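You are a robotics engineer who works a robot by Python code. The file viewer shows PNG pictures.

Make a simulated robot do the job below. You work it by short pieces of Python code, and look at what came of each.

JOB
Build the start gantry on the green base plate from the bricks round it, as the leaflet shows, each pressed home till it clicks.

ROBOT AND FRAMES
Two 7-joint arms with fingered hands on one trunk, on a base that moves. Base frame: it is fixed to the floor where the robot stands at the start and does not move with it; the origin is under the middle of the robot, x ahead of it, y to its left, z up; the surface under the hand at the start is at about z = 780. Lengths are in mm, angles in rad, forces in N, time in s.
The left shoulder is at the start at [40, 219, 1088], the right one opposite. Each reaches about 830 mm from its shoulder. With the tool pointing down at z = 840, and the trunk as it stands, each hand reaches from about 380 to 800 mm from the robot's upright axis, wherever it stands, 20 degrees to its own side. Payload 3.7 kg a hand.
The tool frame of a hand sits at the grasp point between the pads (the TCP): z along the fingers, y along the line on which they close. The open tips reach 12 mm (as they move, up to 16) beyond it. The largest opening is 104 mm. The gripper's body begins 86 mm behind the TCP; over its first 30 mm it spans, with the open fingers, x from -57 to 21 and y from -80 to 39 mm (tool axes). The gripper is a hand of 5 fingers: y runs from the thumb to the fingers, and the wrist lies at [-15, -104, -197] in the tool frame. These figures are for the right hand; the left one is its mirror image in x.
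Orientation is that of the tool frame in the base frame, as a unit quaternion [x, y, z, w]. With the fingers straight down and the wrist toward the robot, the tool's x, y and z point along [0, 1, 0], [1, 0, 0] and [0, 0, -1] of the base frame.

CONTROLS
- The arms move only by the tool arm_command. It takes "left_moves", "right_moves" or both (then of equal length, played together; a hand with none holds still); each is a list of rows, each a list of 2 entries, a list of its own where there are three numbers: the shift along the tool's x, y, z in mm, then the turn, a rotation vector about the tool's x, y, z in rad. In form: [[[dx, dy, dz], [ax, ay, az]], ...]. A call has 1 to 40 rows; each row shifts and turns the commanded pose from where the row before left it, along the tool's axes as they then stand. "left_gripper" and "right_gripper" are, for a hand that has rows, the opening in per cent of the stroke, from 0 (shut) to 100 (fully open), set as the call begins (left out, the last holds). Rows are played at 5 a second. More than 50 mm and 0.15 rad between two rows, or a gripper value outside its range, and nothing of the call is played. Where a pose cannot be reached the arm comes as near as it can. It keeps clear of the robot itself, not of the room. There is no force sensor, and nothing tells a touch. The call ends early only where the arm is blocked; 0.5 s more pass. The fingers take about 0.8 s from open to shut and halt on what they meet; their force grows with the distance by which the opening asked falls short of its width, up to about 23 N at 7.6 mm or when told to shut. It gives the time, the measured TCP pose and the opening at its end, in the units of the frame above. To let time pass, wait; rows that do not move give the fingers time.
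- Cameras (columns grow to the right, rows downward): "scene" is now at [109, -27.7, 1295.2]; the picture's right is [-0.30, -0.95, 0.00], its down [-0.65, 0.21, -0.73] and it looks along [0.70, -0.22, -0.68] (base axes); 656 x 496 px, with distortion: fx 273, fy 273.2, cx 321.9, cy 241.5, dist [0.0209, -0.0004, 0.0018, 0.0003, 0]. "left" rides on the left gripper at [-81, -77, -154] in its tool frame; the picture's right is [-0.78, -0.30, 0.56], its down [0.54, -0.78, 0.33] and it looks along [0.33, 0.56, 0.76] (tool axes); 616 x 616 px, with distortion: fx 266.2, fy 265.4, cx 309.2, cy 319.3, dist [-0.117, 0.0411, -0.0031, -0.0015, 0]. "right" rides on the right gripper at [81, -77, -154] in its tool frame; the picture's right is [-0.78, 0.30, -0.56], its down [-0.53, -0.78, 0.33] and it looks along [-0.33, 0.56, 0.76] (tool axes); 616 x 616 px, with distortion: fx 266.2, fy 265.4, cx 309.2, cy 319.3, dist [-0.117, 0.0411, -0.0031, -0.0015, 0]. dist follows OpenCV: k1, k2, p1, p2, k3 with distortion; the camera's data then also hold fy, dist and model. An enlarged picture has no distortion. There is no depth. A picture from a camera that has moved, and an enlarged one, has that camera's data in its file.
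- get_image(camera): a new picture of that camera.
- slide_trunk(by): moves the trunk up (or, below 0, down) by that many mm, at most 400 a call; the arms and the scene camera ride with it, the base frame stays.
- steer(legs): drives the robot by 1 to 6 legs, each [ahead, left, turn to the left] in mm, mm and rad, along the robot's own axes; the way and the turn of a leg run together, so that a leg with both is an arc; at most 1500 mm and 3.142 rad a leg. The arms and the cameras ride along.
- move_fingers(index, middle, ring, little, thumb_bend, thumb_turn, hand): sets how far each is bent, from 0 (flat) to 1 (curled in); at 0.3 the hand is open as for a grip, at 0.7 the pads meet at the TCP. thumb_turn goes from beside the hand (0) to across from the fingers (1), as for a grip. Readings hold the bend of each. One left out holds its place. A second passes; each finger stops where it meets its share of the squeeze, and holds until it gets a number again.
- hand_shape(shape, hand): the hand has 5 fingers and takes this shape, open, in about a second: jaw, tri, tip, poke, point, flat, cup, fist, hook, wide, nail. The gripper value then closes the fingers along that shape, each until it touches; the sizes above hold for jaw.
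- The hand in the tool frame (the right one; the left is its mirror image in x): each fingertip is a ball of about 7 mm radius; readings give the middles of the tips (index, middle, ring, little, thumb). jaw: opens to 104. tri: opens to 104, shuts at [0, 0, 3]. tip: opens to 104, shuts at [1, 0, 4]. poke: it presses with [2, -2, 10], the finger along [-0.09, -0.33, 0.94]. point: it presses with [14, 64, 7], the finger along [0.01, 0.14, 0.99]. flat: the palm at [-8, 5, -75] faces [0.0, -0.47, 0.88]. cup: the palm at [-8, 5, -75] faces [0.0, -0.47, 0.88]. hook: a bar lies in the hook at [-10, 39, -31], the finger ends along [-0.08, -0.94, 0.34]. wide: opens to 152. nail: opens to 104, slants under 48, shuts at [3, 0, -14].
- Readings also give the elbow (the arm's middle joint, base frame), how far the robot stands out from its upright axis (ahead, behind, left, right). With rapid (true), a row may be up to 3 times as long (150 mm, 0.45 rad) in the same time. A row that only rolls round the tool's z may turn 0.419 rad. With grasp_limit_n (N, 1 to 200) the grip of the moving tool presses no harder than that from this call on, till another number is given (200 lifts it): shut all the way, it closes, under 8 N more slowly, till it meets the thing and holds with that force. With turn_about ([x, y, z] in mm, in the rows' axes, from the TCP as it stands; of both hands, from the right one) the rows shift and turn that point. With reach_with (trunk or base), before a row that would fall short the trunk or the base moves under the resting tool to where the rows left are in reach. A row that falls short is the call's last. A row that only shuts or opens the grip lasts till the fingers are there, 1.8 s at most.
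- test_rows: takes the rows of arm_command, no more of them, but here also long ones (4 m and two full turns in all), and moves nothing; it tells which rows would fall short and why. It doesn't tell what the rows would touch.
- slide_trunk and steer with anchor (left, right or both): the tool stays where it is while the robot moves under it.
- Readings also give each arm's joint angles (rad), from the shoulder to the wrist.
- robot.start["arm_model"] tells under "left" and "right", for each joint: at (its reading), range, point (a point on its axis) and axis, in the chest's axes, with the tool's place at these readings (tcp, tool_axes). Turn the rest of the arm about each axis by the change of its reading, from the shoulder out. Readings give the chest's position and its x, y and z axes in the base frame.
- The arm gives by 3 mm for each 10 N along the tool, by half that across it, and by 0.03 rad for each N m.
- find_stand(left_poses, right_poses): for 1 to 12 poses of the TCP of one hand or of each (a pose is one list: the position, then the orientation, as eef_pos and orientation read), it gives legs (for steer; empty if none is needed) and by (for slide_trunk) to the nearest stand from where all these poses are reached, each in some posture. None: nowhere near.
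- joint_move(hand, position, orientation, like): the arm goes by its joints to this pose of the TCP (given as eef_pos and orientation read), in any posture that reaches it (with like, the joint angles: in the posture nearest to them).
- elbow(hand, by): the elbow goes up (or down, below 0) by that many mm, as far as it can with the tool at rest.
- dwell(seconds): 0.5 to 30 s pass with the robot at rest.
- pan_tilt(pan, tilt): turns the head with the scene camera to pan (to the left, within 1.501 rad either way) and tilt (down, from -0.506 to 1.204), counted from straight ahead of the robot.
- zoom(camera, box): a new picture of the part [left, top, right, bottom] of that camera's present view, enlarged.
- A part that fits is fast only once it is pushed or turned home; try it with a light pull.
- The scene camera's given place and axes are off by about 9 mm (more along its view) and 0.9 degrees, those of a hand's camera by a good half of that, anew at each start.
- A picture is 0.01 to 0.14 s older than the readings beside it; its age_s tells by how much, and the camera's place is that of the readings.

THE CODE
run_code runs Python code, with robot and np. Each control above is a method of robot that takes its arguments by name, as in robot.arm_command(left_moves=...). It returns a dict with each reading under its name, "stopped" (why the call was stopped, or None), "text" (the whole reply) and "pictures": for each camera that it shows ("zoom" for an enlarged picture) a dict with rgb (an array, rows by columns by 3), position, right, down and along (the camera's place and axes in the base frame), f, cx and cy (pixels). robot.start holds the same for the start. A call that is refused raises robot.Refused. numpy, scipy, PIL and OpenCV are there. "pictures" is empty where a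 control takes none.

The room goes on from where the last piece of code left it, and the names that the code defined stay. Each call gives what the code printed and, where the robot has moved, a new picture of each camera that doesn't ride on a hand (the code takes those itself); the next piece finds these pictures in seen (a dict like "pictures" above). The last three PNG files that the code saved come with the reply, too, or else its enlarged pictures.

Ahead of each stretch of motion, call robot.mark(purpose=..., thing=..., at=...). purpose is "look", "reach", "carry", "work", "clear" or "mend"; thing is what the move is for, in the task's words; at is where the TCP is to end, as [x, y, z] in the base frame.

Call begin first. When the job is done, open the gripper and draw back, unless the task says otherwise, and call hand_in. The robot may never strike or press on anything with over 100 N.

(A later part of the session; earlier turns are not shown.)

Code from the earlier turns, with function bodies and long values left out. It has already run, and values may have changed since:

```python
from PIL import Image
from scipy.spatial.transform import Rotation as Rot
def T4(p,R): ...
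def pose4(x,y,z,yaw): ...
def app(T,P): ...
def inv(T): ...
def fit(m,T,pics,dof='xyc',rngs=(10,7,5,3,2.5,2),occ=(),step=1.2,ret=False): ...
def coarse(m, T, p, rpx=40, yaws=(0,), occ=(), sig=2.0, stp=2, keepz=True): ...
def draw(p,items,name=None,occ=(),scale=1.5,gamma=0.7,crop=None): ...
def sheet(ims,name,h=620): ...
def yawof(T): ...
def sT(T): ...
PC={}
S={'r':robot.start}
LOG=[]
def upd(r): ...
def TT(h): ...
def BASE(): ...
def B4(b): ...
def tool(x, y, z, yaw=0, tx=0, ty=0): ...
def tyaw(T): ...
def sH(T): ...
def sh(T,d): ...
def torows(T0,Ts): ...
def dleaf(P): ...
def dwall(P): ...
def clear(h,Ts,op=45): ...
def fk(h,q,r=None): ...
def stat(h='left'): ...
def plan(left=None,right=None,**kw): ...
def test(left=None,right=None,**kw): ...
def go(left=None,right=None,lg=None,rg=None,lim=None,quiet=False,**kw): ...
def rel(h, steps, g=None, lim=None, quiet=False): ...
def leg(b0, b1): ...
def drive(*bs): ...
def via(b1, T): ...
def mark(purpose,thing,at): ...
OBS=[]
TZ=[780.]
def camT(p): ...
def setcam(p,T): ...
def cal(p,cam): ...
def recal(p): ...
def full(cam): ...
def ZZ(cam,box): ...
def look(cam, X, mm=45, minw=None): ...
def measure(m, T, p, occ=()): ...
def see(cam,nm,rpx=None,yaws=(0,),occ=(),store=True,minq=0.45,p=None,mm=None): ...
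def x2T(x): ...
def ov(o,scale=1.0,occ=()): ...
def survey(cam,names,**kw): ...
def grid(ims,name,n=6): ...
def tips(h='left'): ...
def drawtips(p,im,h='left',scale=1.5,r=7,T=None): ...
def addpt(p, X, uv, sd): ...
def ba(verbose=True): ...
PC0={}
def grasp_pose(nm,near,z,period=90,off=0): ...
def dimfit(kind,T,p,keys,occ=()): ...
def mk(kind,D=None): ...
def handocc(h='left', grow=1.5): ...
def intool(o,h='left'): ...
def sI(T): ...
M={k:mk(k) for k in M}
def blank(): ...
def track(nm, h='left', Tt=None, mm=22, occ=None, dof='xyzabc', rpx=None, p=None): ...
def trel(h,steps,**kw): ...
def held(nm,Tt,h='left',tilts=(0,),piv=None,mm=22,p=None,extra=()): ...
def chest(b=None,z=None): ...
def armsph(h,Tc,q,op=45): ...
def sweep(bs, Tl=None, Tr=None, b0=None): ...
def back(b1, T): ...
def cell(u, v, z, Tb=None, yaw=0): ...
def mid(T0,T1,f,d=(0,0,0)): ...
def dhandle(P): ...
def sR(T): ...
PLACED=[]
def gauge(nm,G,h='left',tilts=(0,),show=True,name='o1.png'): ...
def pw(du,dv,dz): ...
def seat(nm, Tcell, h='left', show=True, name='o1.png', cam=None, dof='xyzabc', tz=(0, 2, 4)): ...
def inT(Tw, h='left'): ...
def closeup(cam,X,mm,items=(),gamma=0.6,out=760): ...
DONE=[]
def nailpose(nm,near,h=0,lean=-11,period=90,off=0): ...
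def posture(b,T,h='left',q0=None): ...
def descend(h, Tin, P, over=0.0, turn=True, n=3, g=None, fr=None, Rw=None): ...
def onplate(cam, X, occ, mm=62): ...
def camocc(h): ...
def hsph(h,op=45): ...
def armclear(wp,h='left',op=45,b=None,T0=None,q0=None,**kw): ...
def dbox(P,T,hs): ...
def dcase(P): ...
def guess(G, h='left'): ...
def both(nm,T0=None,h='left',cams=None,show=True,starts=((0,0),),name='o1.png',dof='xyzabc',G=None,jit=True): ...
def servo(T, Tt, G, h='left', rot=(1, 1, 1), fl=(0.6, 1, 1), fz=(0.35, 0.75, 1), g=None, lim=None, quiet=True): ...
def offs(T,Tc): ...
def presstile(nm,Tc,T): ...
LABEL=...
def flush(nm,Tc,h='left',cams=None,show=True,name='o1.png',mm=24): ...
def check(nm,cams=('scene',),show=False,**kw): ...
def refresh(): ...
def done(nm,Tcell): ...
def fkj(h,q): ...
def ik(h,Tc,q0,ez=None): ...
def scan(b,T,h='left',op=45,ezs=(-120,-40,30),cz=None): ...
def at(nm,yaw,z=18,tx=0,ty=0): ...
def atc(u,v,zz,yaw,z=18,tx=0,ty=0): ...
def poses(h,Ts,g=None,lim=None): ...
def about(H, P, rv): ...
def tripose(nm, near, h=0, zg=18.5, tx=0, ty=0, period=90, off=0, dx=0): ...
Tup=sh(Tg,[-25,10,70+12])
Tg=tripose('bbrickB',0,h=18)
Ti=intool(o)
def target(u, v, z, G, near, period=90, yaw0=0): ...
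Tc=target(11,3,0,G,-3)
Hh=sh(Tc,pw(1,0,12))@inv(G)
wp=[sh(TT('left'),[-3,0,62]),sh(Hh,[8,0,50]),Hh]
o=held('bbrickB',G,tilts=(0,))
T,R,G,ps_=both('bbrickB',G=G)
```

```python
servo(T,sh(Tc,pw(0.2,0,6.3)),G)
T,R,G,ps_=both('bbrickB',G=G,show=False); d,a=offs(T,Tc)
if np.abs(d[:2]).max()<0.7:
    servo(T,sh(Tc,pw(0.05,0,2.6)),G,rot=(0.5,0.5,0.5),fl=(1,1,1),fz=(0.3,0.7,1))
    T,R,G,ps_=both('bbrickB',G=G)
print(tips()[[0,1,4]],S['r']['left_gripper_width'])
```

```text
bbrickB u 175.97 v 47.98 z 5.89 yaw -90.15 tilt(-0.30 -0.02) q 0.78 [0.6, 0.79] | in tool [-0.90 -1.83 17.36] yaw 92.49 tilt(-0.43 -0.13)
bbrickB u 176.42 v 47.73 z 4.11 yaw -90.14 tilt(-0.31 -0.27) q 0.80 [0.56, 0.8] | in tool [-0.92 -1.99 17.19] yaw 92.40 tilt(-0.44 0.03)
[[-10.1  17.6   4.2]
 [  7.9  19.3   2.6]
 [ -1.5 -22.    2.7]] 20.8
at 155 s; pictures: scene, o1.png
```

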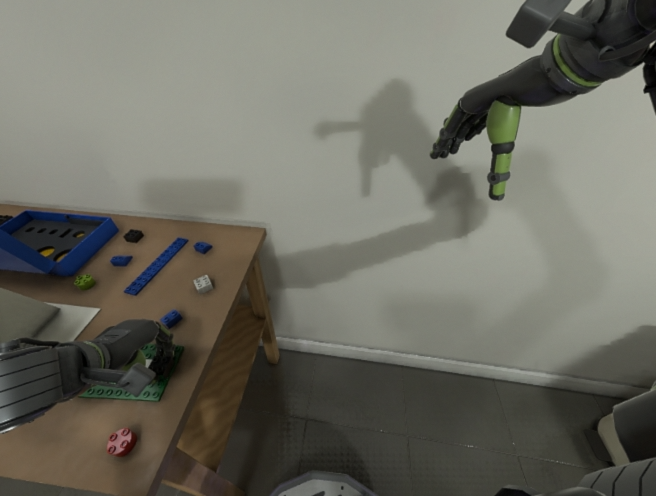

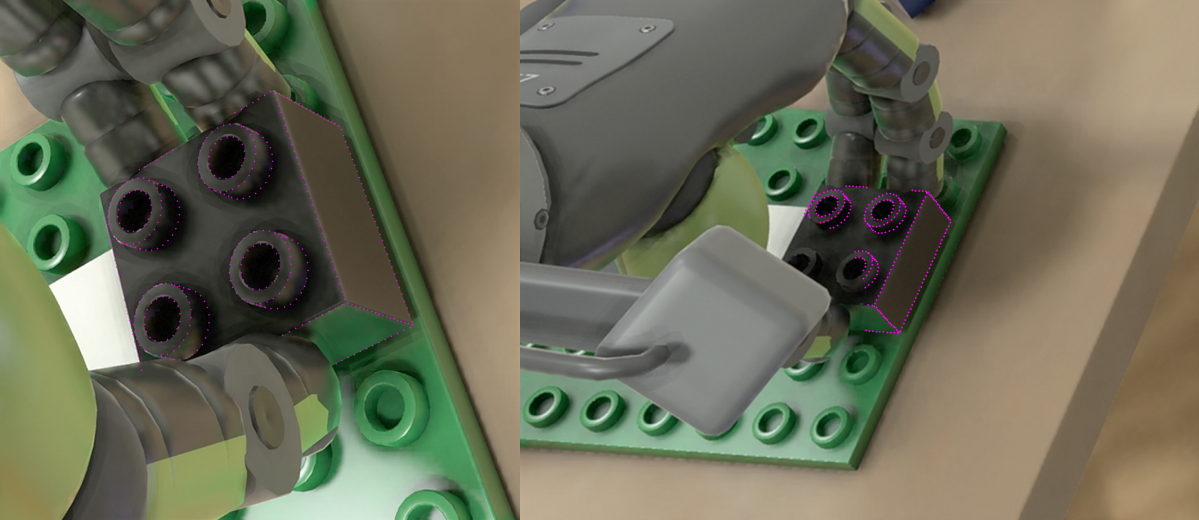

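```python
mark('work','black brick',Tc@inv(G)); z0=TT('left')[2,3]
rel('left',[[0,0,-3],[0,0,-3],[0,0,-3],[0,0,-2],[0,0,0]])
flush('bbrickB',Tc,mm=30); print(tips()[[0,1,4]],z0)
```

```text
t 156.7 left [473.0 -691.9 804.0] yaw -0.9 zdir(0.6 0.1) w 22.0 q [1.702, 1.059, -2.08, 2.32, 0.681, -0.934, 1.265] elb [192.3, -462.1, 1097.6] base [146.2, -989.5, 0.321] chest z 1086.1
bbrickB u 176.00 v 48.00 z 0.23 yaw -90.00 tilt(-0.23 -0.21) q 0.66 [0.57, 0.8] | in tool [0.30 -2.04 16.53] yaw 92.20 tilt(-0.34 0.29)
   bbrickB: height 0.23 tilt 0.23 0.21 | height only 0.21 (q 0.63)
[[ -9.   18.5   4.3]
 [  7.2  18.1   2.8]
 [ -0.4 -22.    3.1]] 807.6
at 157 s; pictures: scene, o1.png
```

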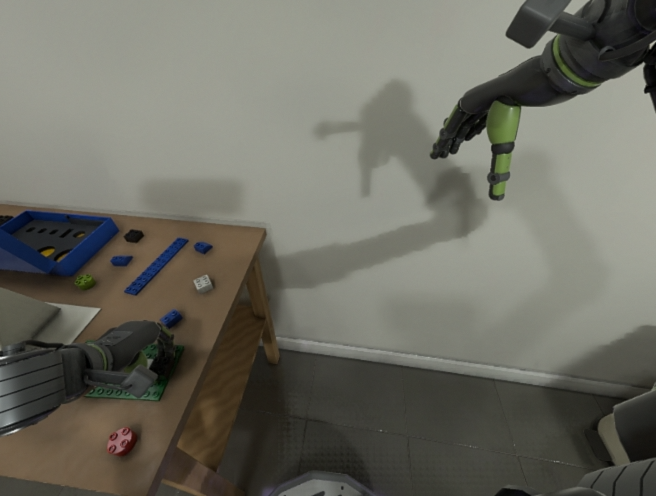

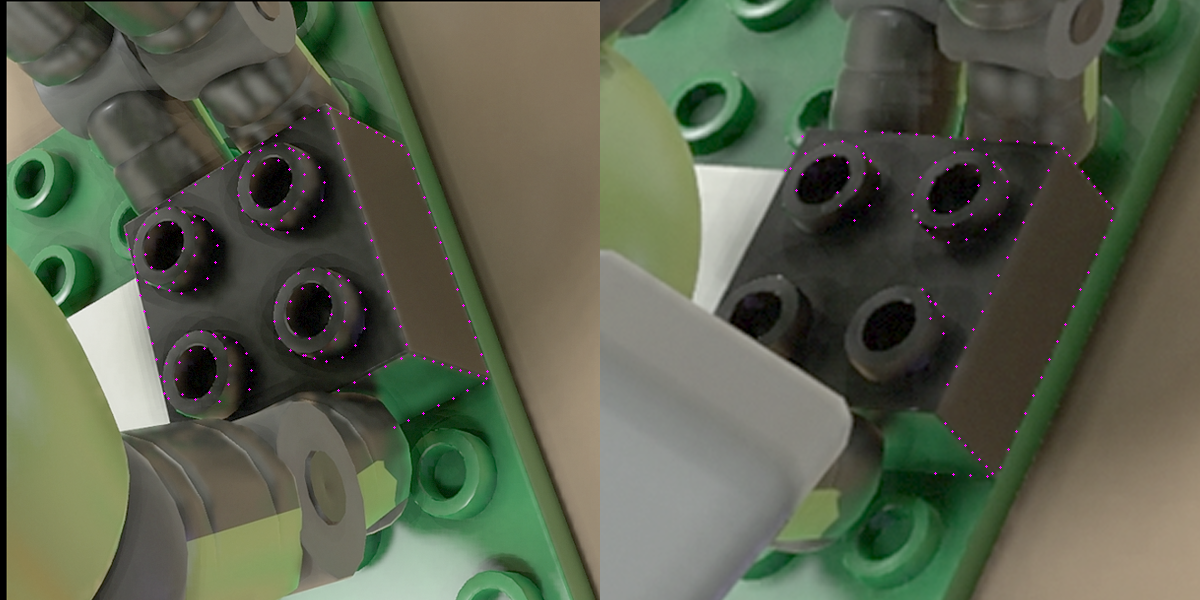

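```python
rel('left',[[0,0,4],[0,0,4],[0,0,2],[0,0,0]])
flush('bbrickB',Tc,mm=30)
ob=see('scene','base',occ=[handocc(),camocc('left'),(M['brick'],Tc)]+PLACED,store=False); print(sT(ob['T']),ob['q'])
```

```text
t 157.7 left [472.1 -691.7 804.2] yaw -1.0 zdir(0.2 -0.0) w 21.6 q [1.71, 1.065, -2.075, 2.327, 0.7, -0.941, 1.255] elb [191.1, -463.6, 1100.1] base [146.2, -989.5, 0.321] chest z 1085.2
bbrickB u 176.00 v 48.00 z 0.61 yaw -90.00 tilt(0.60 0.09) q 0.53 [0.44, 0.36] | in tool [-0.40 -1.90 17.05] yaw 93.45 tilt(0.50 -0.21)
   bbrickB: height 0.61 tilt -0.60 -0.09 | height only 0.71 (q 0.48)
[475.45 -610.57 775.17] yaw 86.20 tilt(1.30 -2.04) 0.5487382393417936
at 158 s; pictures: scene, o1.png
```

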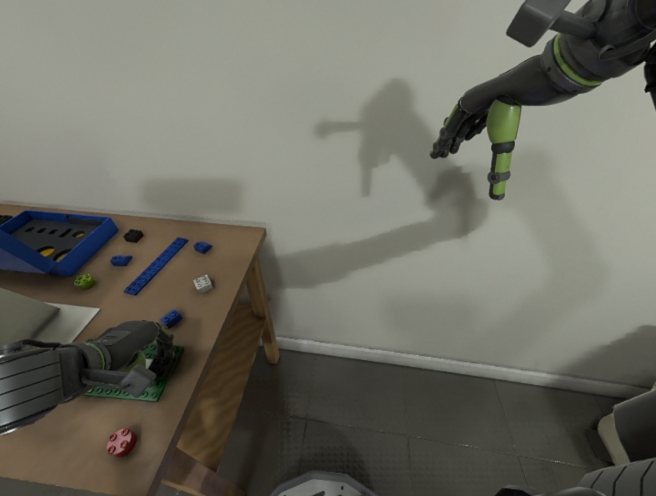

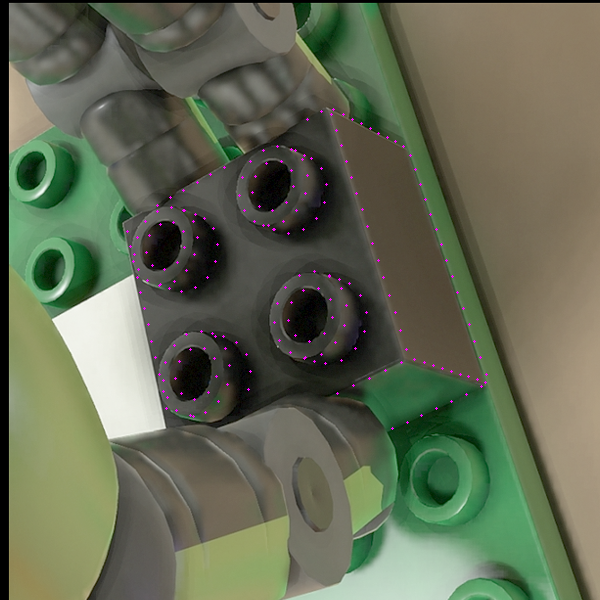

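```python
def refit_base(cam,occ,yaws=np.arange(-4,4.1,0.5),rpx=30):
    m=M['base']; T0=PC['base'][1]; p=look(cam,app(T0,[[a*96,b*48,6] for a in(-1,1) for b in(-1,1)]),12) if cam=='scene' else look(cam,TT(cam)[:3,3]-[0,0,15],70)
    T1,s=coarse(m,T0,p,rpx,np.radians(yaws),occ); T1,q=fit(m,T1,[p],occ=occ,rngs=(7,5,3)); T2,q2=fit(m,T1,[p],'xyzabc',occ=occ,rngs=(5,4,3,2,2))
    print(cam,'flat',sT(T1),'%.2f'%q,'| free',sT(T2),'%.2f'%q2); return T2,p
occ=[handocc(),camocc('left'),(M['brick'],Tc)]+PLACED
T2,p=refit_base('scene',occ); T3,p_=refit_base('left',occ); print(sT(PC['base'][1]))
sheet([draw(p,[(M['base'],T2)],occ=occ),draw(p_,[(M['base'],T3)],occ=occ)],'o1.png',640)
```

```text
scene flat [474.69 -614.55 780.56] yaw 85.01 tilt(0.00 0.00) 0.44 | free [471.30 -618.45 788.09] yaw 85.66 tilt(2.33 -0.44) 0.53
left flat [476.03 -613.35 780.56] yaw 85.31 tilt(0.00 0.00) 0.61 | free [475.93 -613.60 780.67] yaw 85.30 tilt(-0.13 0.30) 0.66
[473.33 -614.32 780.56] yaw 86.89 tilt(0.00 0.00)
at 158 s; pictures: o1.png
```

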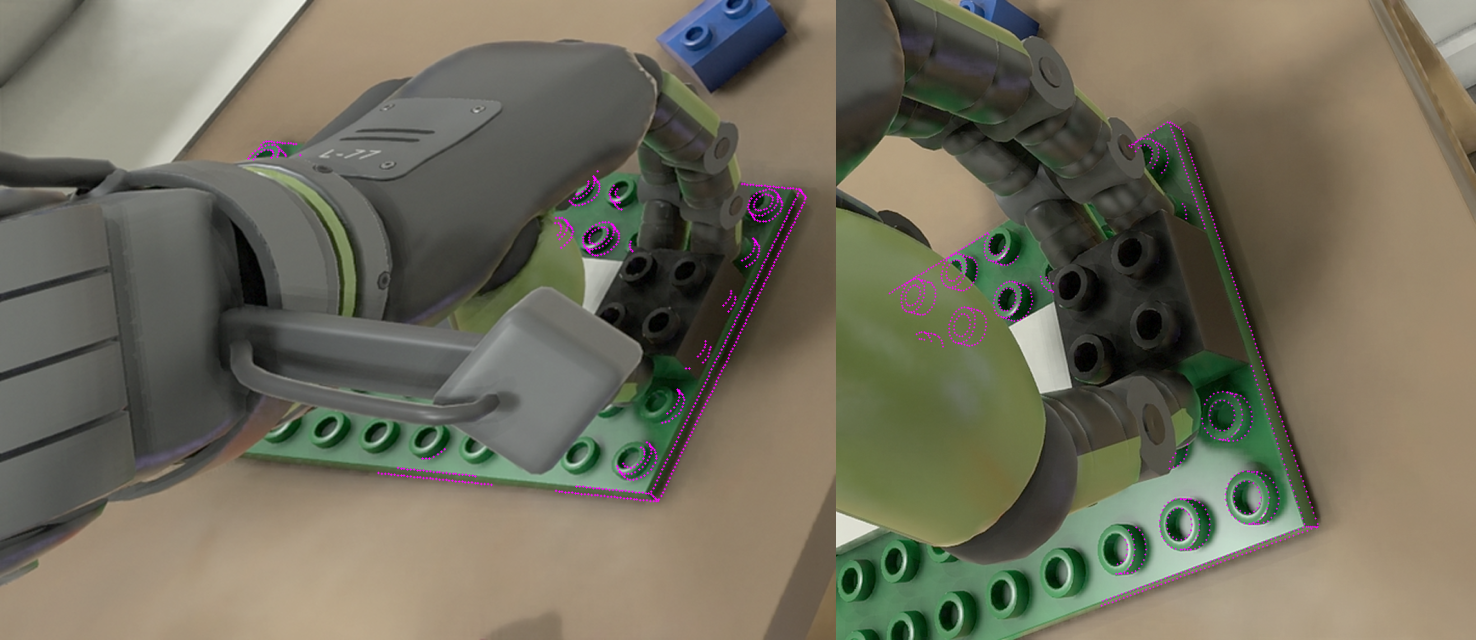

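```python
mark('carry','green base plate',sh(TT('left'),[0,-24,0]))
rel('left',[[0,-4,0],[-0.5,-8,0],[-0.5,-8,0],[0,-4,-1],[0,0,-2.5],[0,0,0]])
mark('clear','black brick',sh(TT('left'),[0,0,50]))
rel('left',[[0,0,0]],g=44,quiet=True)
Tg=tripose('wbrickC',35,h=18)
wp=[sh(TT('left'),[0,0,55]),sh(Tg,[-10,0,40]),Tg]; armclear(wp,blend=35)
mark('reach','white brick',Tg)
go(left=wp,blend=35,vend=7)
def rebase(T):
    # the plate has been moved: earlier sightings stay with its old place
    n='base%d'%len(LOG); PC0[n]=PC['base']; PC[n]=PC['base']
    for o in OBS:
        if o['nm']=='base': o['nm']=n
    PC['base']=('base',pose4(T[0,3],T[1,3],TZ[0],yawof(T))); refresh()
done('bbrickB',Tc)
rebase(pose4(475,-637.5,0,np.radians(85.3)))
occ=[handocc(),camocc('left')]+PLACED
T2,p=refit_base('scene',occ); PC['base']=('base',pose4(T2[0,3],T2[1,3],TZ[0],yawof(T2))); refresh()
ob=see('scene','base',occ=[handocc(),camocc('left')]+PLACED); print(sT(ob['T']),ob['q']); ba(False); refresh(); print(sT(PC['base'][1]))
for nm in DONE: check(nm)
Image.fromarray(draw(ob['p'],[],scale=1.4)).save('o1.png')
```

```text
t 159.1 left [470.7 -717.9 803.6] yaw -1.0 zdir(0.2 0.1) w 21.2 q [1.672, 0.991, -2.046, 2.351, 0.658, -1.009, 1.344] elb [214.2, -467.3, 1093.2] base [146.2, -989.5, 0.321] chest z 1085.3
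{'arm leaf': (118, 8, 2)} ik err 0.0 end elbow [ 357.71 -565.91 1102.81] q [ 1.65  0.43 -1.92  1.57  0.96 -1.22  1.63]
t 163.1 left [662.8 -701.4 817.1] yaw 35.3 zdir(0.1 -0.3) w 45.9 q [1.641, 0.449, -1.901, 1.583, 0.956, -1.232, 1.632] elb [357.1, -564.0, 1100.2] base [146.2, -989.5, 0.321] chest z 1086.6
scene flat [473.86 -637.20 780.56] yaw 86.09 tilt(0.00 0.00) 0.87 | free [473.58 -637.67 781.26] yaw 86.08 tilt(0.05 0.08) 0.88
[473.58 -637.62 781.30] yaw 86.08 tilt(0.05 0.06) 0.8675227002773122
[473.94 -637.09 780.56] yaw 86.08 tilt(0.00 0.00)
btileA u 48.00 v 48.00 z 0.09 yaw 90.00 tilt(-1.13 -0.01) q 0.98 [0.88] | 
   btileA: height 0.09 tilt -1.13 -0.01 | height only 0.02 (q 0.91)
wtileA u 80.00 v 48.00 z 0.11 yaw -0.00 tilt(0.03 0.26) q 0.84 [0.87] | 
   wtileA: height 0.11 tilt -0.26 0.03 | height only 0.10 (q 0.83)
btileB u 112.00 v 48.00 z 0.51 yaw 0.03 tilt(-1.19 1.14) q 0.79 [0.87] | 
   btileB: height 0.51 tilt -1.15 -1.19 | height only -0.62 (q 0.96)
wtileB u 144.00 v 48.00 z -0.09 yaw -0.00 tilt(-0.43 0.49) q 0.91 [0.85] | 
   wtileB: height -0.09 tilt -0.49 -0.43 | height only -0.12 (q 0.90)
bbrickB u 176.00 v 48.00 z -0.27 yaw -89.99 tilt(0.07 -0.38) q 0.88 [0.84] | 
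   bbrickB: height -0.27 tilt -0.07 0.38 | height only -0.12 (q 0.84)
at 163 s; pictures: scene, o1.png
```

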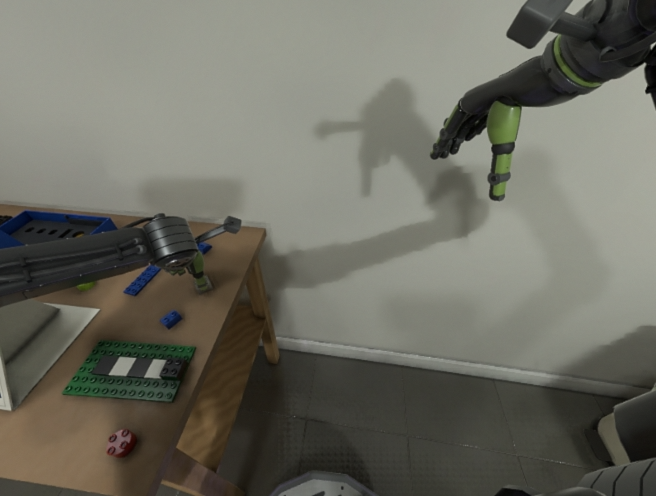

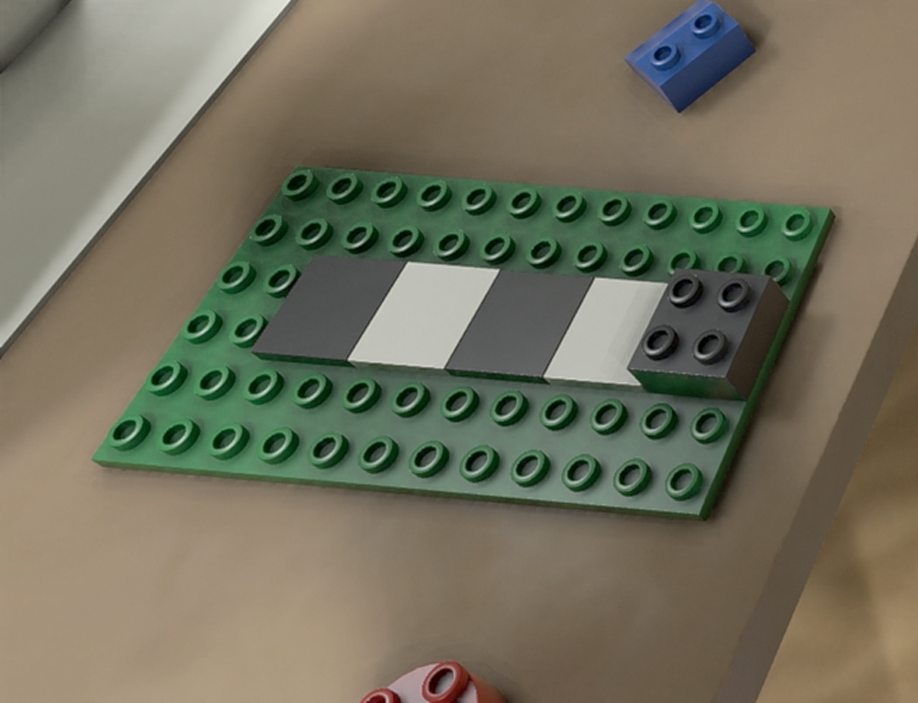

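```python
def wantG(Ti,zg=18.5,tx=0,ty=0,dx=0,dy=-0.3,P=(0,0,4.3)):
    a=np.arctan2(Ti[1,0],Ti[0,0]); a=np.round(a/(np.pi/2))*np.pi/2
    R=np.array([[np.cos(a),np.sin(a),0],[np.sin(a),-np.cos(a),0],[0,0,-1]]); Rl=Rot.from_rotvec(np.radians([tx,ty,0])).as_matrix().T
    return T4(np.array(P)+Rl@[-dx,dy,zg-4.3],Rl@R)
def approach(h,Ti,Gw,over=0.3,fz=(0.35,0.7,0.9,1),fl=(0.65,1,1,1),g=None):
    H=TT(h); W=H@Ti; H1=W@inv(Gw); d=H1[:3,3]-H[:3,3]-[0,0,over]; rv=Rot.from_matrix(H1[:3,:3]@H[:3,:3].T).as_rotvec()
    poses(h,[T4(H[:3,3]+d*[a,a,b],Rot.from_rotvec(rv*a).as_matrix()@H[:3,:3]) for a,b in zip(fl,fz)],g=g)
def grab(nm,Gw_kw={},lim=200,show=True):
    o=track(nm); Ti=intool(o); print('hover',sI(Ti),'%.2f'%o['q']); assert o['q']>0.55
    Gw=wantG(Ti,**Gw_kw); approach('left',Ti,Gw)
    rel('left',[[0,0,0]],g=0,lim=lim)
    o=held(nm,Gw); G=intool(o); print('held ',sI(G),'%.2f'%o['q'],tips()[[0,1,4]].ravel())
    if show: sheet([ov(o,1.0)],'o1.png',420)
    return G
G=grab('wbrickC',dict(zg=19,ty=4))
Tc=target(1,3,0,G,-3); Hh=sh(Tc,pw(-1,0,12))@inv(G); print(sH(Hh))
wp=[sh(TT('left'),[-3,0,62]),sh(Hh,[5,-6,50]),Hh]; armclear(wp,blend=40); scan(tuple(BASE()*[1,1,57.2958]),Tc@inv(G),op=32)
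```

```text
hover in tool [-0.70 -0.41 37.01] yaw 90.31 tilt(-0.54 -0.30) 0.73
t 165.8 left [663.9 -702.7 798.5] yaw 35.3 zdir(-2.2 3.8) w 25.0 q [1.637, 0.377, -1.955, 1.531, 0.956, -1.258, 1.632] elb [371.8, -579.4, 1100.5] base [146.2, -989.5, 0.321] chest z 1084.5
held  in tool [0.36 -0.40 17.20] yaw 89.77 tilt(2.85 0.74) 0.66 [ -8.6  20.1   4.    8.4  20.1   3.6  -0.4 -20.3   2.9]
[479.6 -557.5 816.1] yaw -4.2 zdir(0.9 2.8)
{'hand leaf': (14, 9, 7), 'arm leaf': (105, 9, 6)} ik err 0.0 end elbow [ 108.4  -451.96 1098.66] q [ 1.82  1.32 -2.11  2.05  1.1  -0.69  0.54]
   rel 452 304 yaw -23 reach 353 hand 15(7) | ez -120 e0 j4:0.47 arm 100 | ez  -40 e0 j4:0.47 arm 100 | ez   30 e0 j3:0.22 arm 100
at 166 s; pictures: scene, o1.png
```

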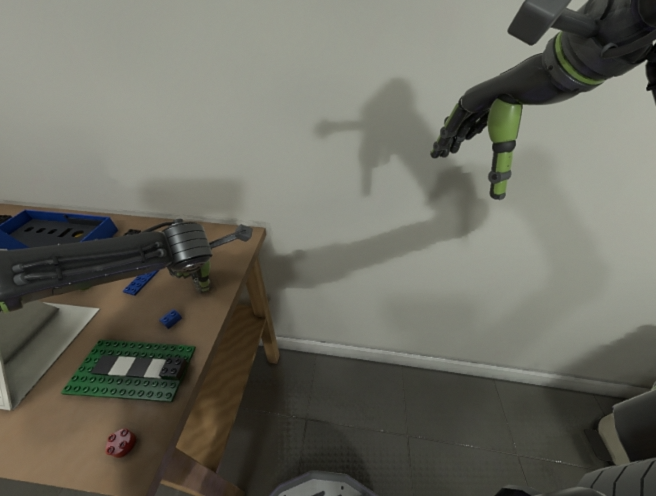

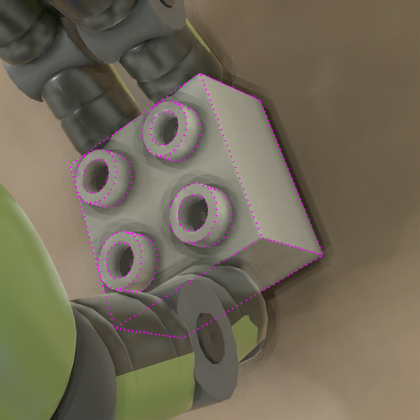

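```python
def onplate(cam,X,occ,mm=62):
    p=look(cam,X,mm if cam!='scene' else 85)
    if p is None: return None,0
    ob=see(cam,'base',occ=occ,p=p,store=False,rpx=16)
    if ob is None: return None,0
    if ob['q']<0.7:
        o2=see(cam,'base',occ=occ,p=p,store=False,rpx=24,yaws=(-2,-1.3,-0.6,0.6,1.3,2))
        if o2['q']>ob['q']: ob=o2
    T=ob['T']
    if np.degrees(np.hypot(T[0,2],T[1,2]))<1.0 and not S.get('lifted'):
        T,q=fit(M['base'],pose4(*T[:3,3],yawof(T)),[p],'xyzc',occ=occ,rngs=(4,3,2))
        if cam!='scene' and ob['q']>0.75: T=ob['T']
    S['plate_'+cam]=T; return PC['base'][1]@inv(T),ob['q']
mark('carry','white brick',Tc@inv(G))
go(left=wp,blend=40,vend=6)
o=held('wbrickC',G,tilts=(0,)); G=intool(o)
T,R,G,ps_=both('wbrickC',G=G); print(sT(S['plate_left']),sT(S['plate_scene']))
```

```text
t 169.3 left [479.2 -557.0 815.6] yaw -4.4 zdir(0.6 2.7) w 25.0 q [1.749, 1.328, -2.046, 2.049, 1.1, -0.702, 0.524] elb [112.1, -450.8, 1096.3] base [146.2, -989.5, 0.321] chest z 1088.6
wbrickC u 14.01 v 46.63 z 11.85 yaw -90.91 tilt(-0.00 -1.03) q 0.70 [0.87, 0.91] | in tool [0.52 -0.91 16.38] yaw 90.48 tilt(2.80 1.42)
[474.52 -638.39 781.89] yaw 86.09 tilt(-0.02 0.10) [473.76 -637.64 780.99] yaw 86.09 tilt(0.00 0.00)
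at 169 s; pictures: scene, o1.png
```

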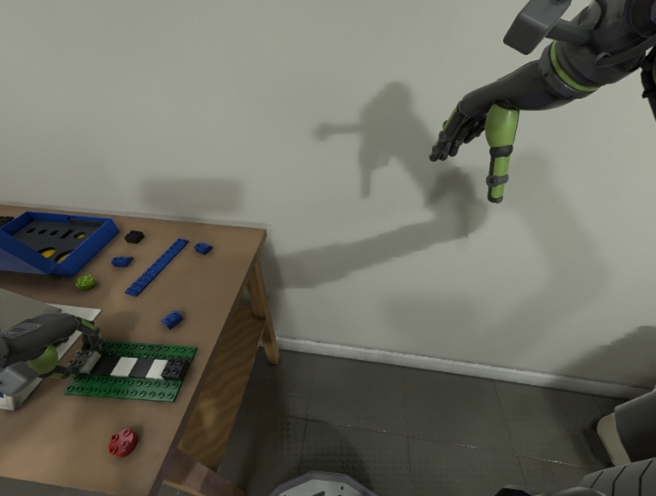

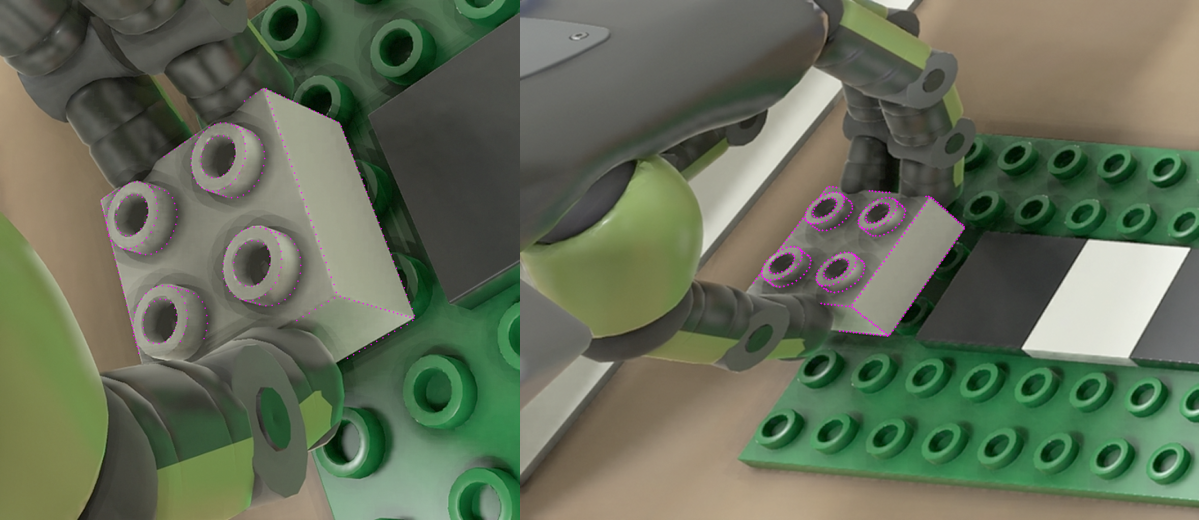

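```python
def debias(T,G,k=0.6):
    v=T[:3,3]+[0,0,12]-full('left')['position']; v/=np.linalg.norm(v); return sh(T,k*v),sh(G,k*TT('left')[:3,:3].T@v)
def setdown(nm,Tc,T,G,bias=(0,0),k=0.6,z1=6.5):
    T,G=debias(T,G,k); servo(T,sh(Tc,pw(bias[0],bias[1],z1)),G)
    T,R,G,ps_=both(nm,G=G,show=False); T,G=debias(T,G,k); d,a=offs(T,Tc); print('   off',d,a)
    if np.abs(d[:2]).max()>0.9 or S['q']<0.5: print('not lined up'); return T,G,False
    servo(T,sh(Tc,pw(bias[0]*.3,bias[1]*.3,2.6)),G,rot=(0.5,0.5,0.5),fl=(1,1,1),fz=(0.3,0.7,1))
    T,R,G,ps_=both(nm,G=G); T,G=debias(T,G,k); d,a=offs(T,Tc); print('   off',d,a)
    return T,G,bool(np.abs(d[:2]).max()<0.6 and d[2]<4.3)
T,G,ok=setdown('wbrickC',Tc,T,G,bias=(-0.2,0)); print(ok)
```

```text
wbrickC u 16.44 v 48.63 z 6.80 yaw -90.13 tilt(0.54 0.52) q 0.64 [0.87, 0.92] | in tool [0.73 -0.51 16.75] yaw 90.53 tilt(2.92 1.15)
   off [ 0.88 -0.16  6.33] [-0.54 -0.52 -0.13]
wbrickC u 15.92 v 48.35 z 4.08 yaw -90.11 tilt(0.05 0.48) q 0.64 [0.86, 0.92] | in tool [0.85 -0.40 16.93] yaw 90.49 tilt(2.89 1.12)
   off [0.6  0.36 3.61] [-0.05 -0.48 -0.11]
False
at 171 s; pictures: scene, o1.png
```

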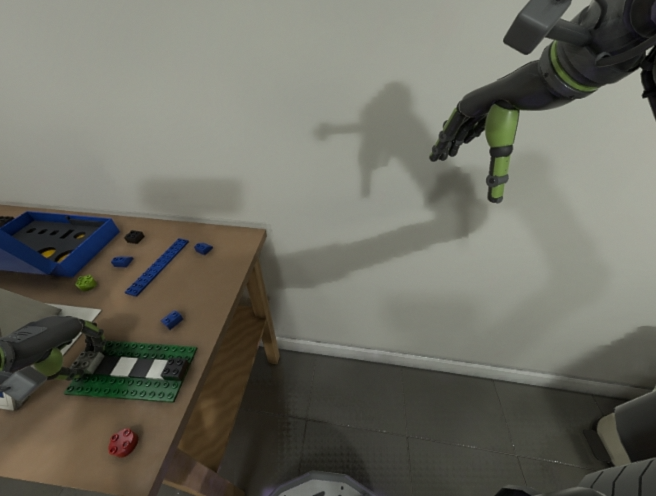

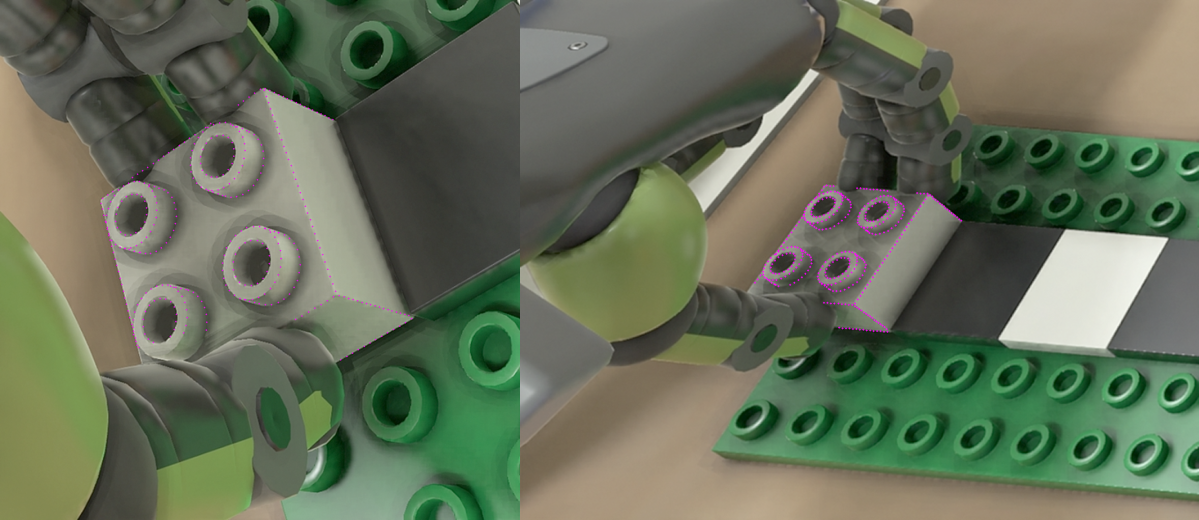

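```python
mark('work','white brick',Tc@inv(G)); z0=TT('left')[2,3]
rel('left',[pw(0.1,-0.3,-3),[0,0,-3],[0,0,-3],[0,0,-2.5],[0,0,0]])
flush('wbrickC',Tc,mm=30); print(tips()[[0,1,4]].ravel(),z0)
```

```text
t 172.0 left [481.5 -559.1 803.6] yaw -3.5 zdir(2.4 3.0) w 24.5 q [1.695, 1.325, -2.042, 2.054, 0.986, -0.658, 0.618] elb [113.6, -449.5, 1092.3] base [146.2, -989.5, 0.321] chest z 1090.0
wbrickC u 16.00 v 48.00 z 0.06 yaw -90.00 tilt(-0.33 0.08) q 0.73 [0.84, 0.9] | in tool [1.06 -0.85 15.91] yaw 90.58 tilt(2.73 2.00)
   wbrickC: height 0.06 tilt 0.33 -0.08 | height only -0.04 (q 0.72)
[ -8.3  19.8   3.9  10.2  19.5   3.    1.3 -20.2   2.5] 808.1
at 172 s; pictures: scene, o1.png
```

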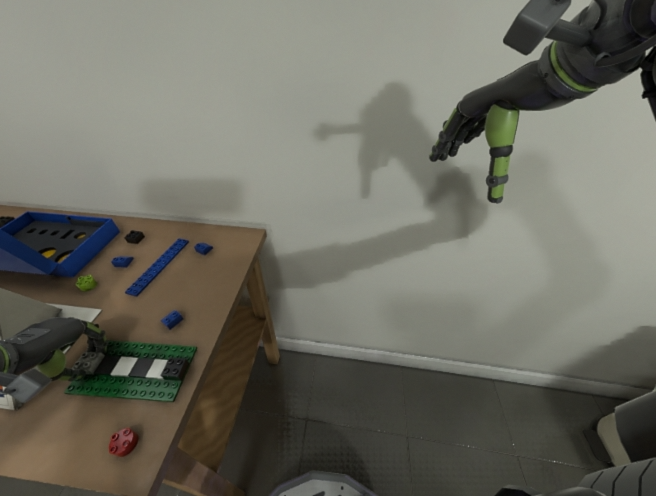

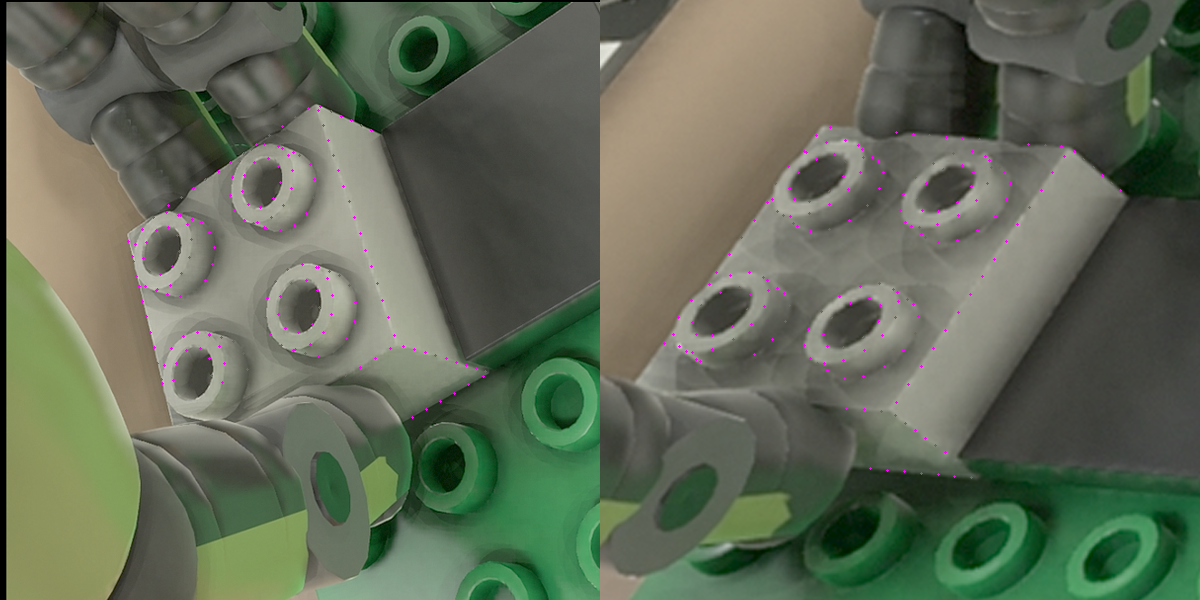

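```python
def letgo(nm,Tc,relax=7.0,g=42):
    mark('clear',LABEL[nm],sh(TT('left'),[0,0,50]))
    rel('left',[[0,0,relax*.55],[0,0,relax*.45]],quiet=True); rel('left',[[0,0,0]],g=g,quiet=True)
    if nm not in DONE: done(nm,Tc)
def replate(show=False,rpx=24):
    occ=[handocc(),camocc('left')]+PLACED; m=M['base']; T0=PC['base'][1]
    p=look('scene',app(T0,[[a*96,b*48,6] for a in(-1,1) for b in(-1,1)]),14)
    T1,s=coarse(m,T0,p,rpx,np.radians(np.arange(-3,3.1,0.5)),occ); T1,q=fit(m,T1,[p],occ=occ,rngs=(7,5,3,2))
    print('plate',sT(T1),'%.2f'%q,'was',sT(T0))
    if q>0.6 and (abs(yawof(T1)-yawof(T0))>0.003 or np.linalg.norm(T1[:2,3]-T0[:2,3])>1.5): rebase(T1)
    if show: Image.fromarray(draw(p,[],scale=1.3)).save('o2.png')
    return q
letgo('wbrickC',Tc)
Tg=tripose('blueB',-35,h=18,zg=18,period=360,off=-90,dx=-2); print(sH(Tg))
wp=[sh(TT('left'),[2,-6,48]),sh(Tg,[-12,5,32]),Tg]; armclear(wp,blend=30); test(left=wp,blend=30)
mark('reach','blue slope',Tg)
go(left=wp,blend=30,vend=7,lg=46)
replate(); blank()
```

```text
[573.8 -664.3 816.6] yaw -35.4 zdir(0.0 0.0)
{'hand leaf': (17, 0, 7), 'arm leaf': (51, 7, 6)} ik err 0.0 end elbow [ 241.73 -478.63 1103.68] q [ 1.67  0.89 -1.95  1.72  1.72 -0.62 -0.21]
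left 8 rows leaflet 17 (row 0, part 7) wall 278
every row is in reach
left fingertips at the last pose, as now bent (base frame): [[592.0, -688.0, 812.0], [602.0, -674.0, 812.0], [583.0, -640.0, 874.0], [588.0, -630.0, 879.0], [549.0, -647.0, 813.0]]
t 176.5 left [573.1 -664.5 817.3] yaw -35.5 zdir(-0.4 0.3) w 46.7 q [1.681, 0.894, -1.967, 1.724, 1.719, -0.623, -0.201] elb [246.6, -478.3, 1108.3] base [146.2, -989.5, 0.321] chest z 1090.3
plate [473.70 -637.13 780.56] yaw 86.00 tilt(0.00 0.00) 0.90 was [473.94 -637.09 780.56] yaw 86.08 tilt(0.00 0.00)
at 176 s; pictures: scene, n.png
```

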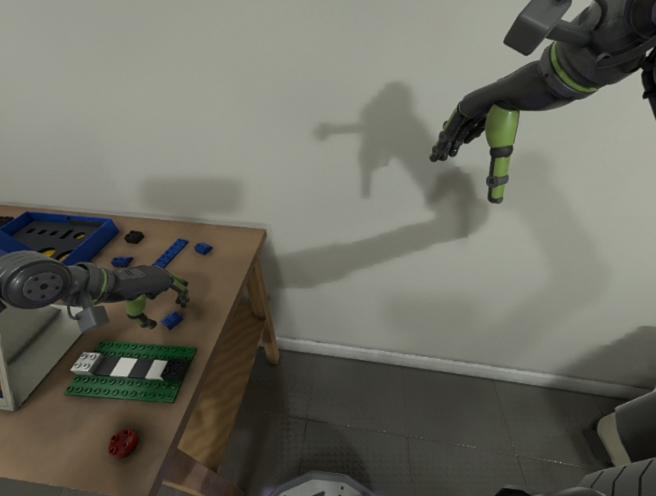

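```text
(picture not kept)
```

```python
G=grab('blueB',dict(zg=18,dx=-2))
Tc=cell(1,1,0,yaw=90); print(sT(Tc)); Hh=sh(Tc,pw(-1,-2,12))@inv(G); print(sH(Hh))
H0=TT('left'); Hm=mid(H0,Hh,0.55,[5,-30,75])
wp=[sh(H0,[0,0,55]),Hm,sh(Hh,[-2,-8,45]),Hh]; armclear(wp,blend=40,op=32); test(left=wp,blend=40)
```

```text
hover in tool [3.13 -0.81 34.69] yaw 0.10 tilt(-0.53 -0.41) 0.85
t 178.8 left [573.4 -664.3 799.4] yaw -35.5 zdir(0.4 0.2) w 27.2 q [1.644, 0.895, -1.974, 1.723, 1.682, -0.576, -0.199] elb [243.4, -477.7, 1098.1] base [146.2, -989.5, 0.321] chest z 1090.3
held  in tool [2.31 -3.13 17.83] yaw 1.47 tilt(0.74 0.88) 0.83 [ -8.3  17.6   4.3   8.6  18.1   4.1  -0.7 -23.    2.8]
[447.48 -555.09 786.96] yaw 176.08 tilt(0.00 0.00)
[448.2 -551.2 816.8] yaw 87.6 zdir(-0.7 0.9)
{'hand leaf': (17, 20, 12), 'arm leaf': (52, 0, 6)} ik err 0.0 end elbow [ 227.98 -473.8  1116.64] q [ 1.74  0.93 -2.06  2.08  1.04 -1.7   2.39]
left 21 rows leaflet 14 (row 20, part 12) wall 279
every row is in reach
left fingertips at the last pose, as now bent (base frame): [[458.0, -532.0, 813.0], [440.0, -532.0, 813.0], [424.0, -557.0, 875.0], [413.0, -558.0, 881.0], [448.0, -573.0, 813.0]]
at 179 s; pictures: scene, o1.png
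```

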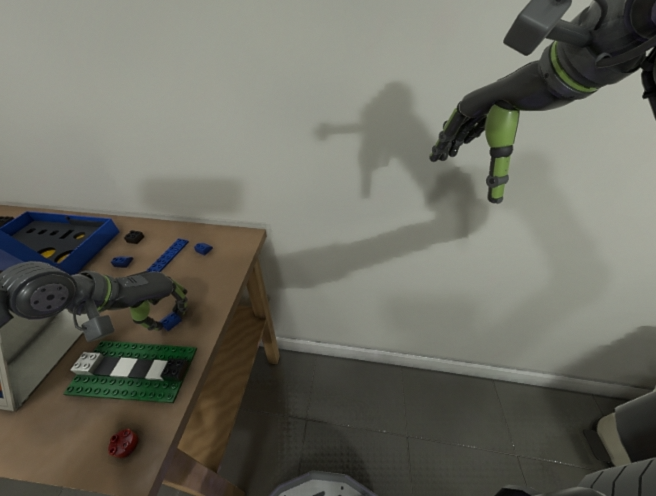

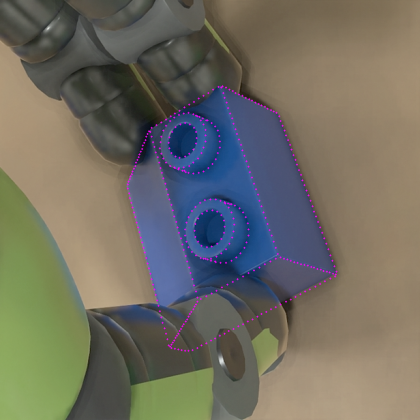

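```python
Hh=sh(Tc,pw(0,-5,12))@inv(G)
wp=[sh(H0,[0,0,55]),Hm,sh(Hh,[-3,-8,45]),Hh]
mark('carry','blue slope',Tc@inv(G))
go(left=wp,blend=40,vend=6)
o=held('blueB',G,tilts=(0,)); G=intool(o); print(sI(G),o['q'])
T,R,G,ps_=both('blueB',G=G); print(sT(S['plate_left']),sT(S['plate_scene']),tips()[[0,1,4]].ravel())
```

```text
t 183.8 left [446.0 -550.4 816.8] yaw 87.7 zdir(-0.7 1.0) w 22.1 q [1.765, 0.944, -2.073, 2.096, 1.042, -1.709, 2.393] elb [225.6, -469.6, 1117.6] base [146.2, -989.5, 0.321] chest z 1086.8
in tool [0.11 -2.82 17.65] yaw 3.55 tilt(2.49 0.47) 0.4150815517401409
blueB u 14.07 v 12.43 z 9.36 yaw 87.49 tilt(4.03 6.12) q 0.72 [0.78, 0.91] | in tool [0.17 -2.56 20.19] yaw 4.18 tilt(7.12 5.19)
[474.79 -637.15 779.30] yaw 85.96 tilt(-0.45 -0.04) [473.59 -637.61 781.15] yaw 86.00 tilt(0.00 0.00) [ -7.1  19.3   3.6   7.9  16.9   4.7   0.4 -21.5   3.5]
at 184 s; pictures: scene, o1.png
```

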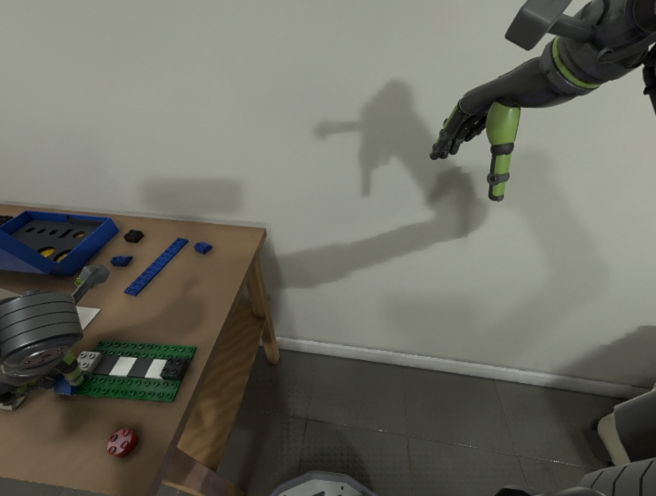

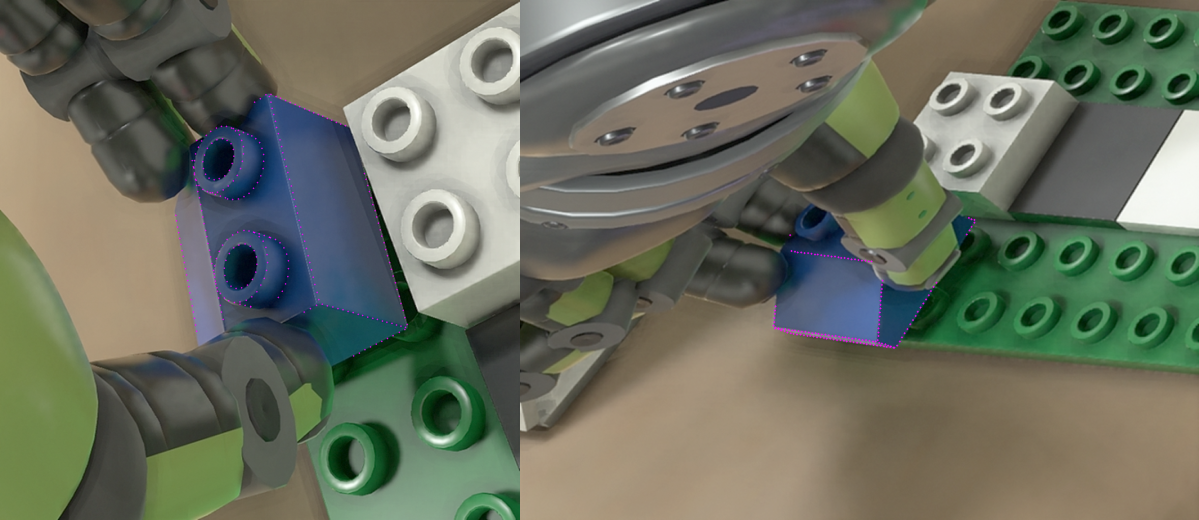

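```python
servo(T,sh(Tc,pw(0,-1.5,8)),G,fl=(0.35,0.7,1,1),fz=(0,0.3,0.7,1),lim=12)
T,R,G,ps_=both('blueB',G=G,starts=((0,0),(0,3),(0,-3))); print(tips()[[0,1,4]].ravel(),S['r']['left_gripper_width']); stat('left')
```

```text
blueB u 16.62 v 14.49 z 8.78 yaw 87.92 tilt(0.28 0.31) q 0.74 [0.85, 0.92] | in tool [0.06 -2.80 19.73] yaw 6.10 tilt(6.73 5.47)
[ -9.3  17.9   5.1   8.1  17.9   3.4   1.  -21.3   3.3] 25.5
t 185.0 left [451.6 -554.7 816.4] yaw 90.0 zdir(-6.6 5.1) w 25.5 q [1.738, 0.822, -2.072, 2.005, 1.115, -1.815, 2.414] elb [259.6, -488.1, 1118.8] base [146.2, -989.5, 0.321] chest z 1086.8
at 185 s; pictures: scene, o1.png
```

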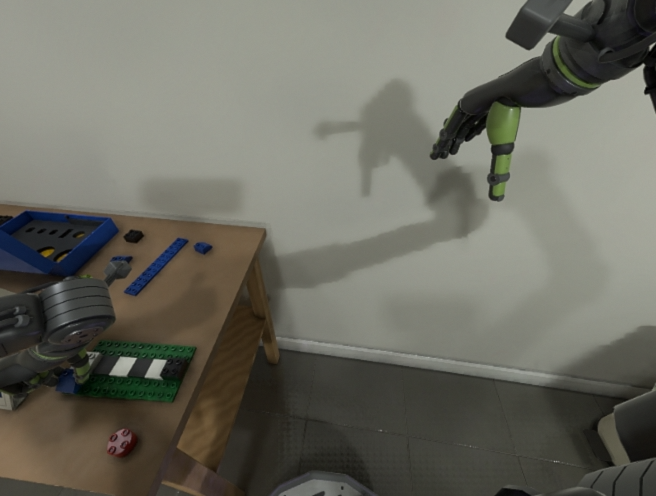

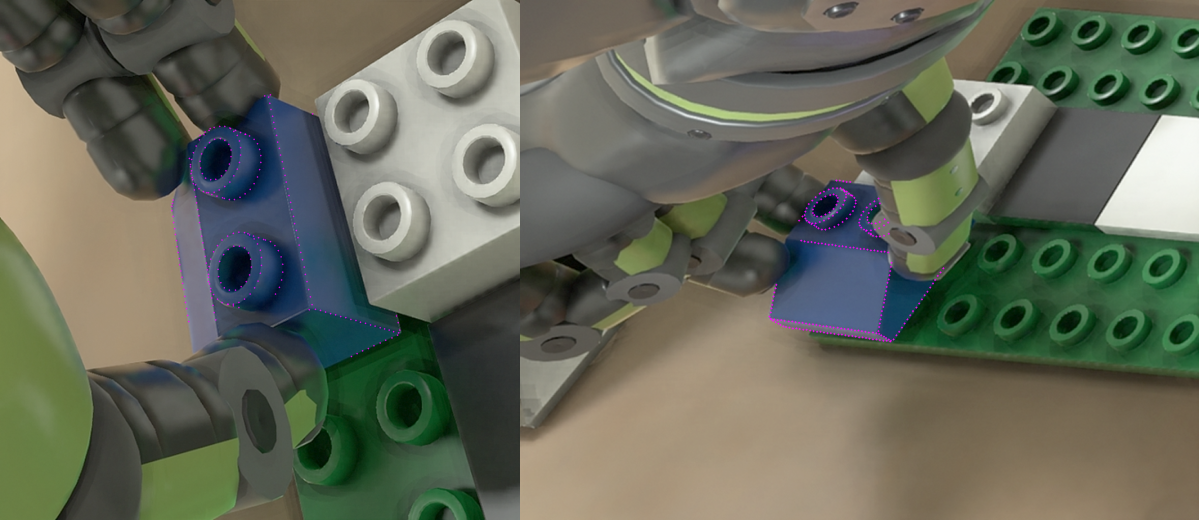

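```python
T,G,ok=setdown('blueB',Tc,T,G,bias=(0,-0.3),k=0.3,z1=6.2); print(ok,S['r']['left_gripper_width'])
```

```text
blueB u 15.62 v 15.49 z 5.84 yaw 89.56 tilt(-0.05 0.42) q 0.73 [0.86, 0.91] | in tool [-0.22 -2.61 19.91] yaw 6.23 tilt(7.41 5.13)
   off [ 0.68 -0.5   5.62] [-0.05  0.42 -0.44]
blueB u 15.98 v 15.70 z 4.06 yaw 91.53 tilt(-0.22 0.78) q 0.74 [0.87, 0.91] | in tool [-0.79 -2.65 19.96] yaw 5.12 tilt(7.86 4.93)
   off [ 0.48 -0.14  3.85] [-0.21  0.78  1.53]
True 24.7
at 187 s; pictures: scene, o1.png
```

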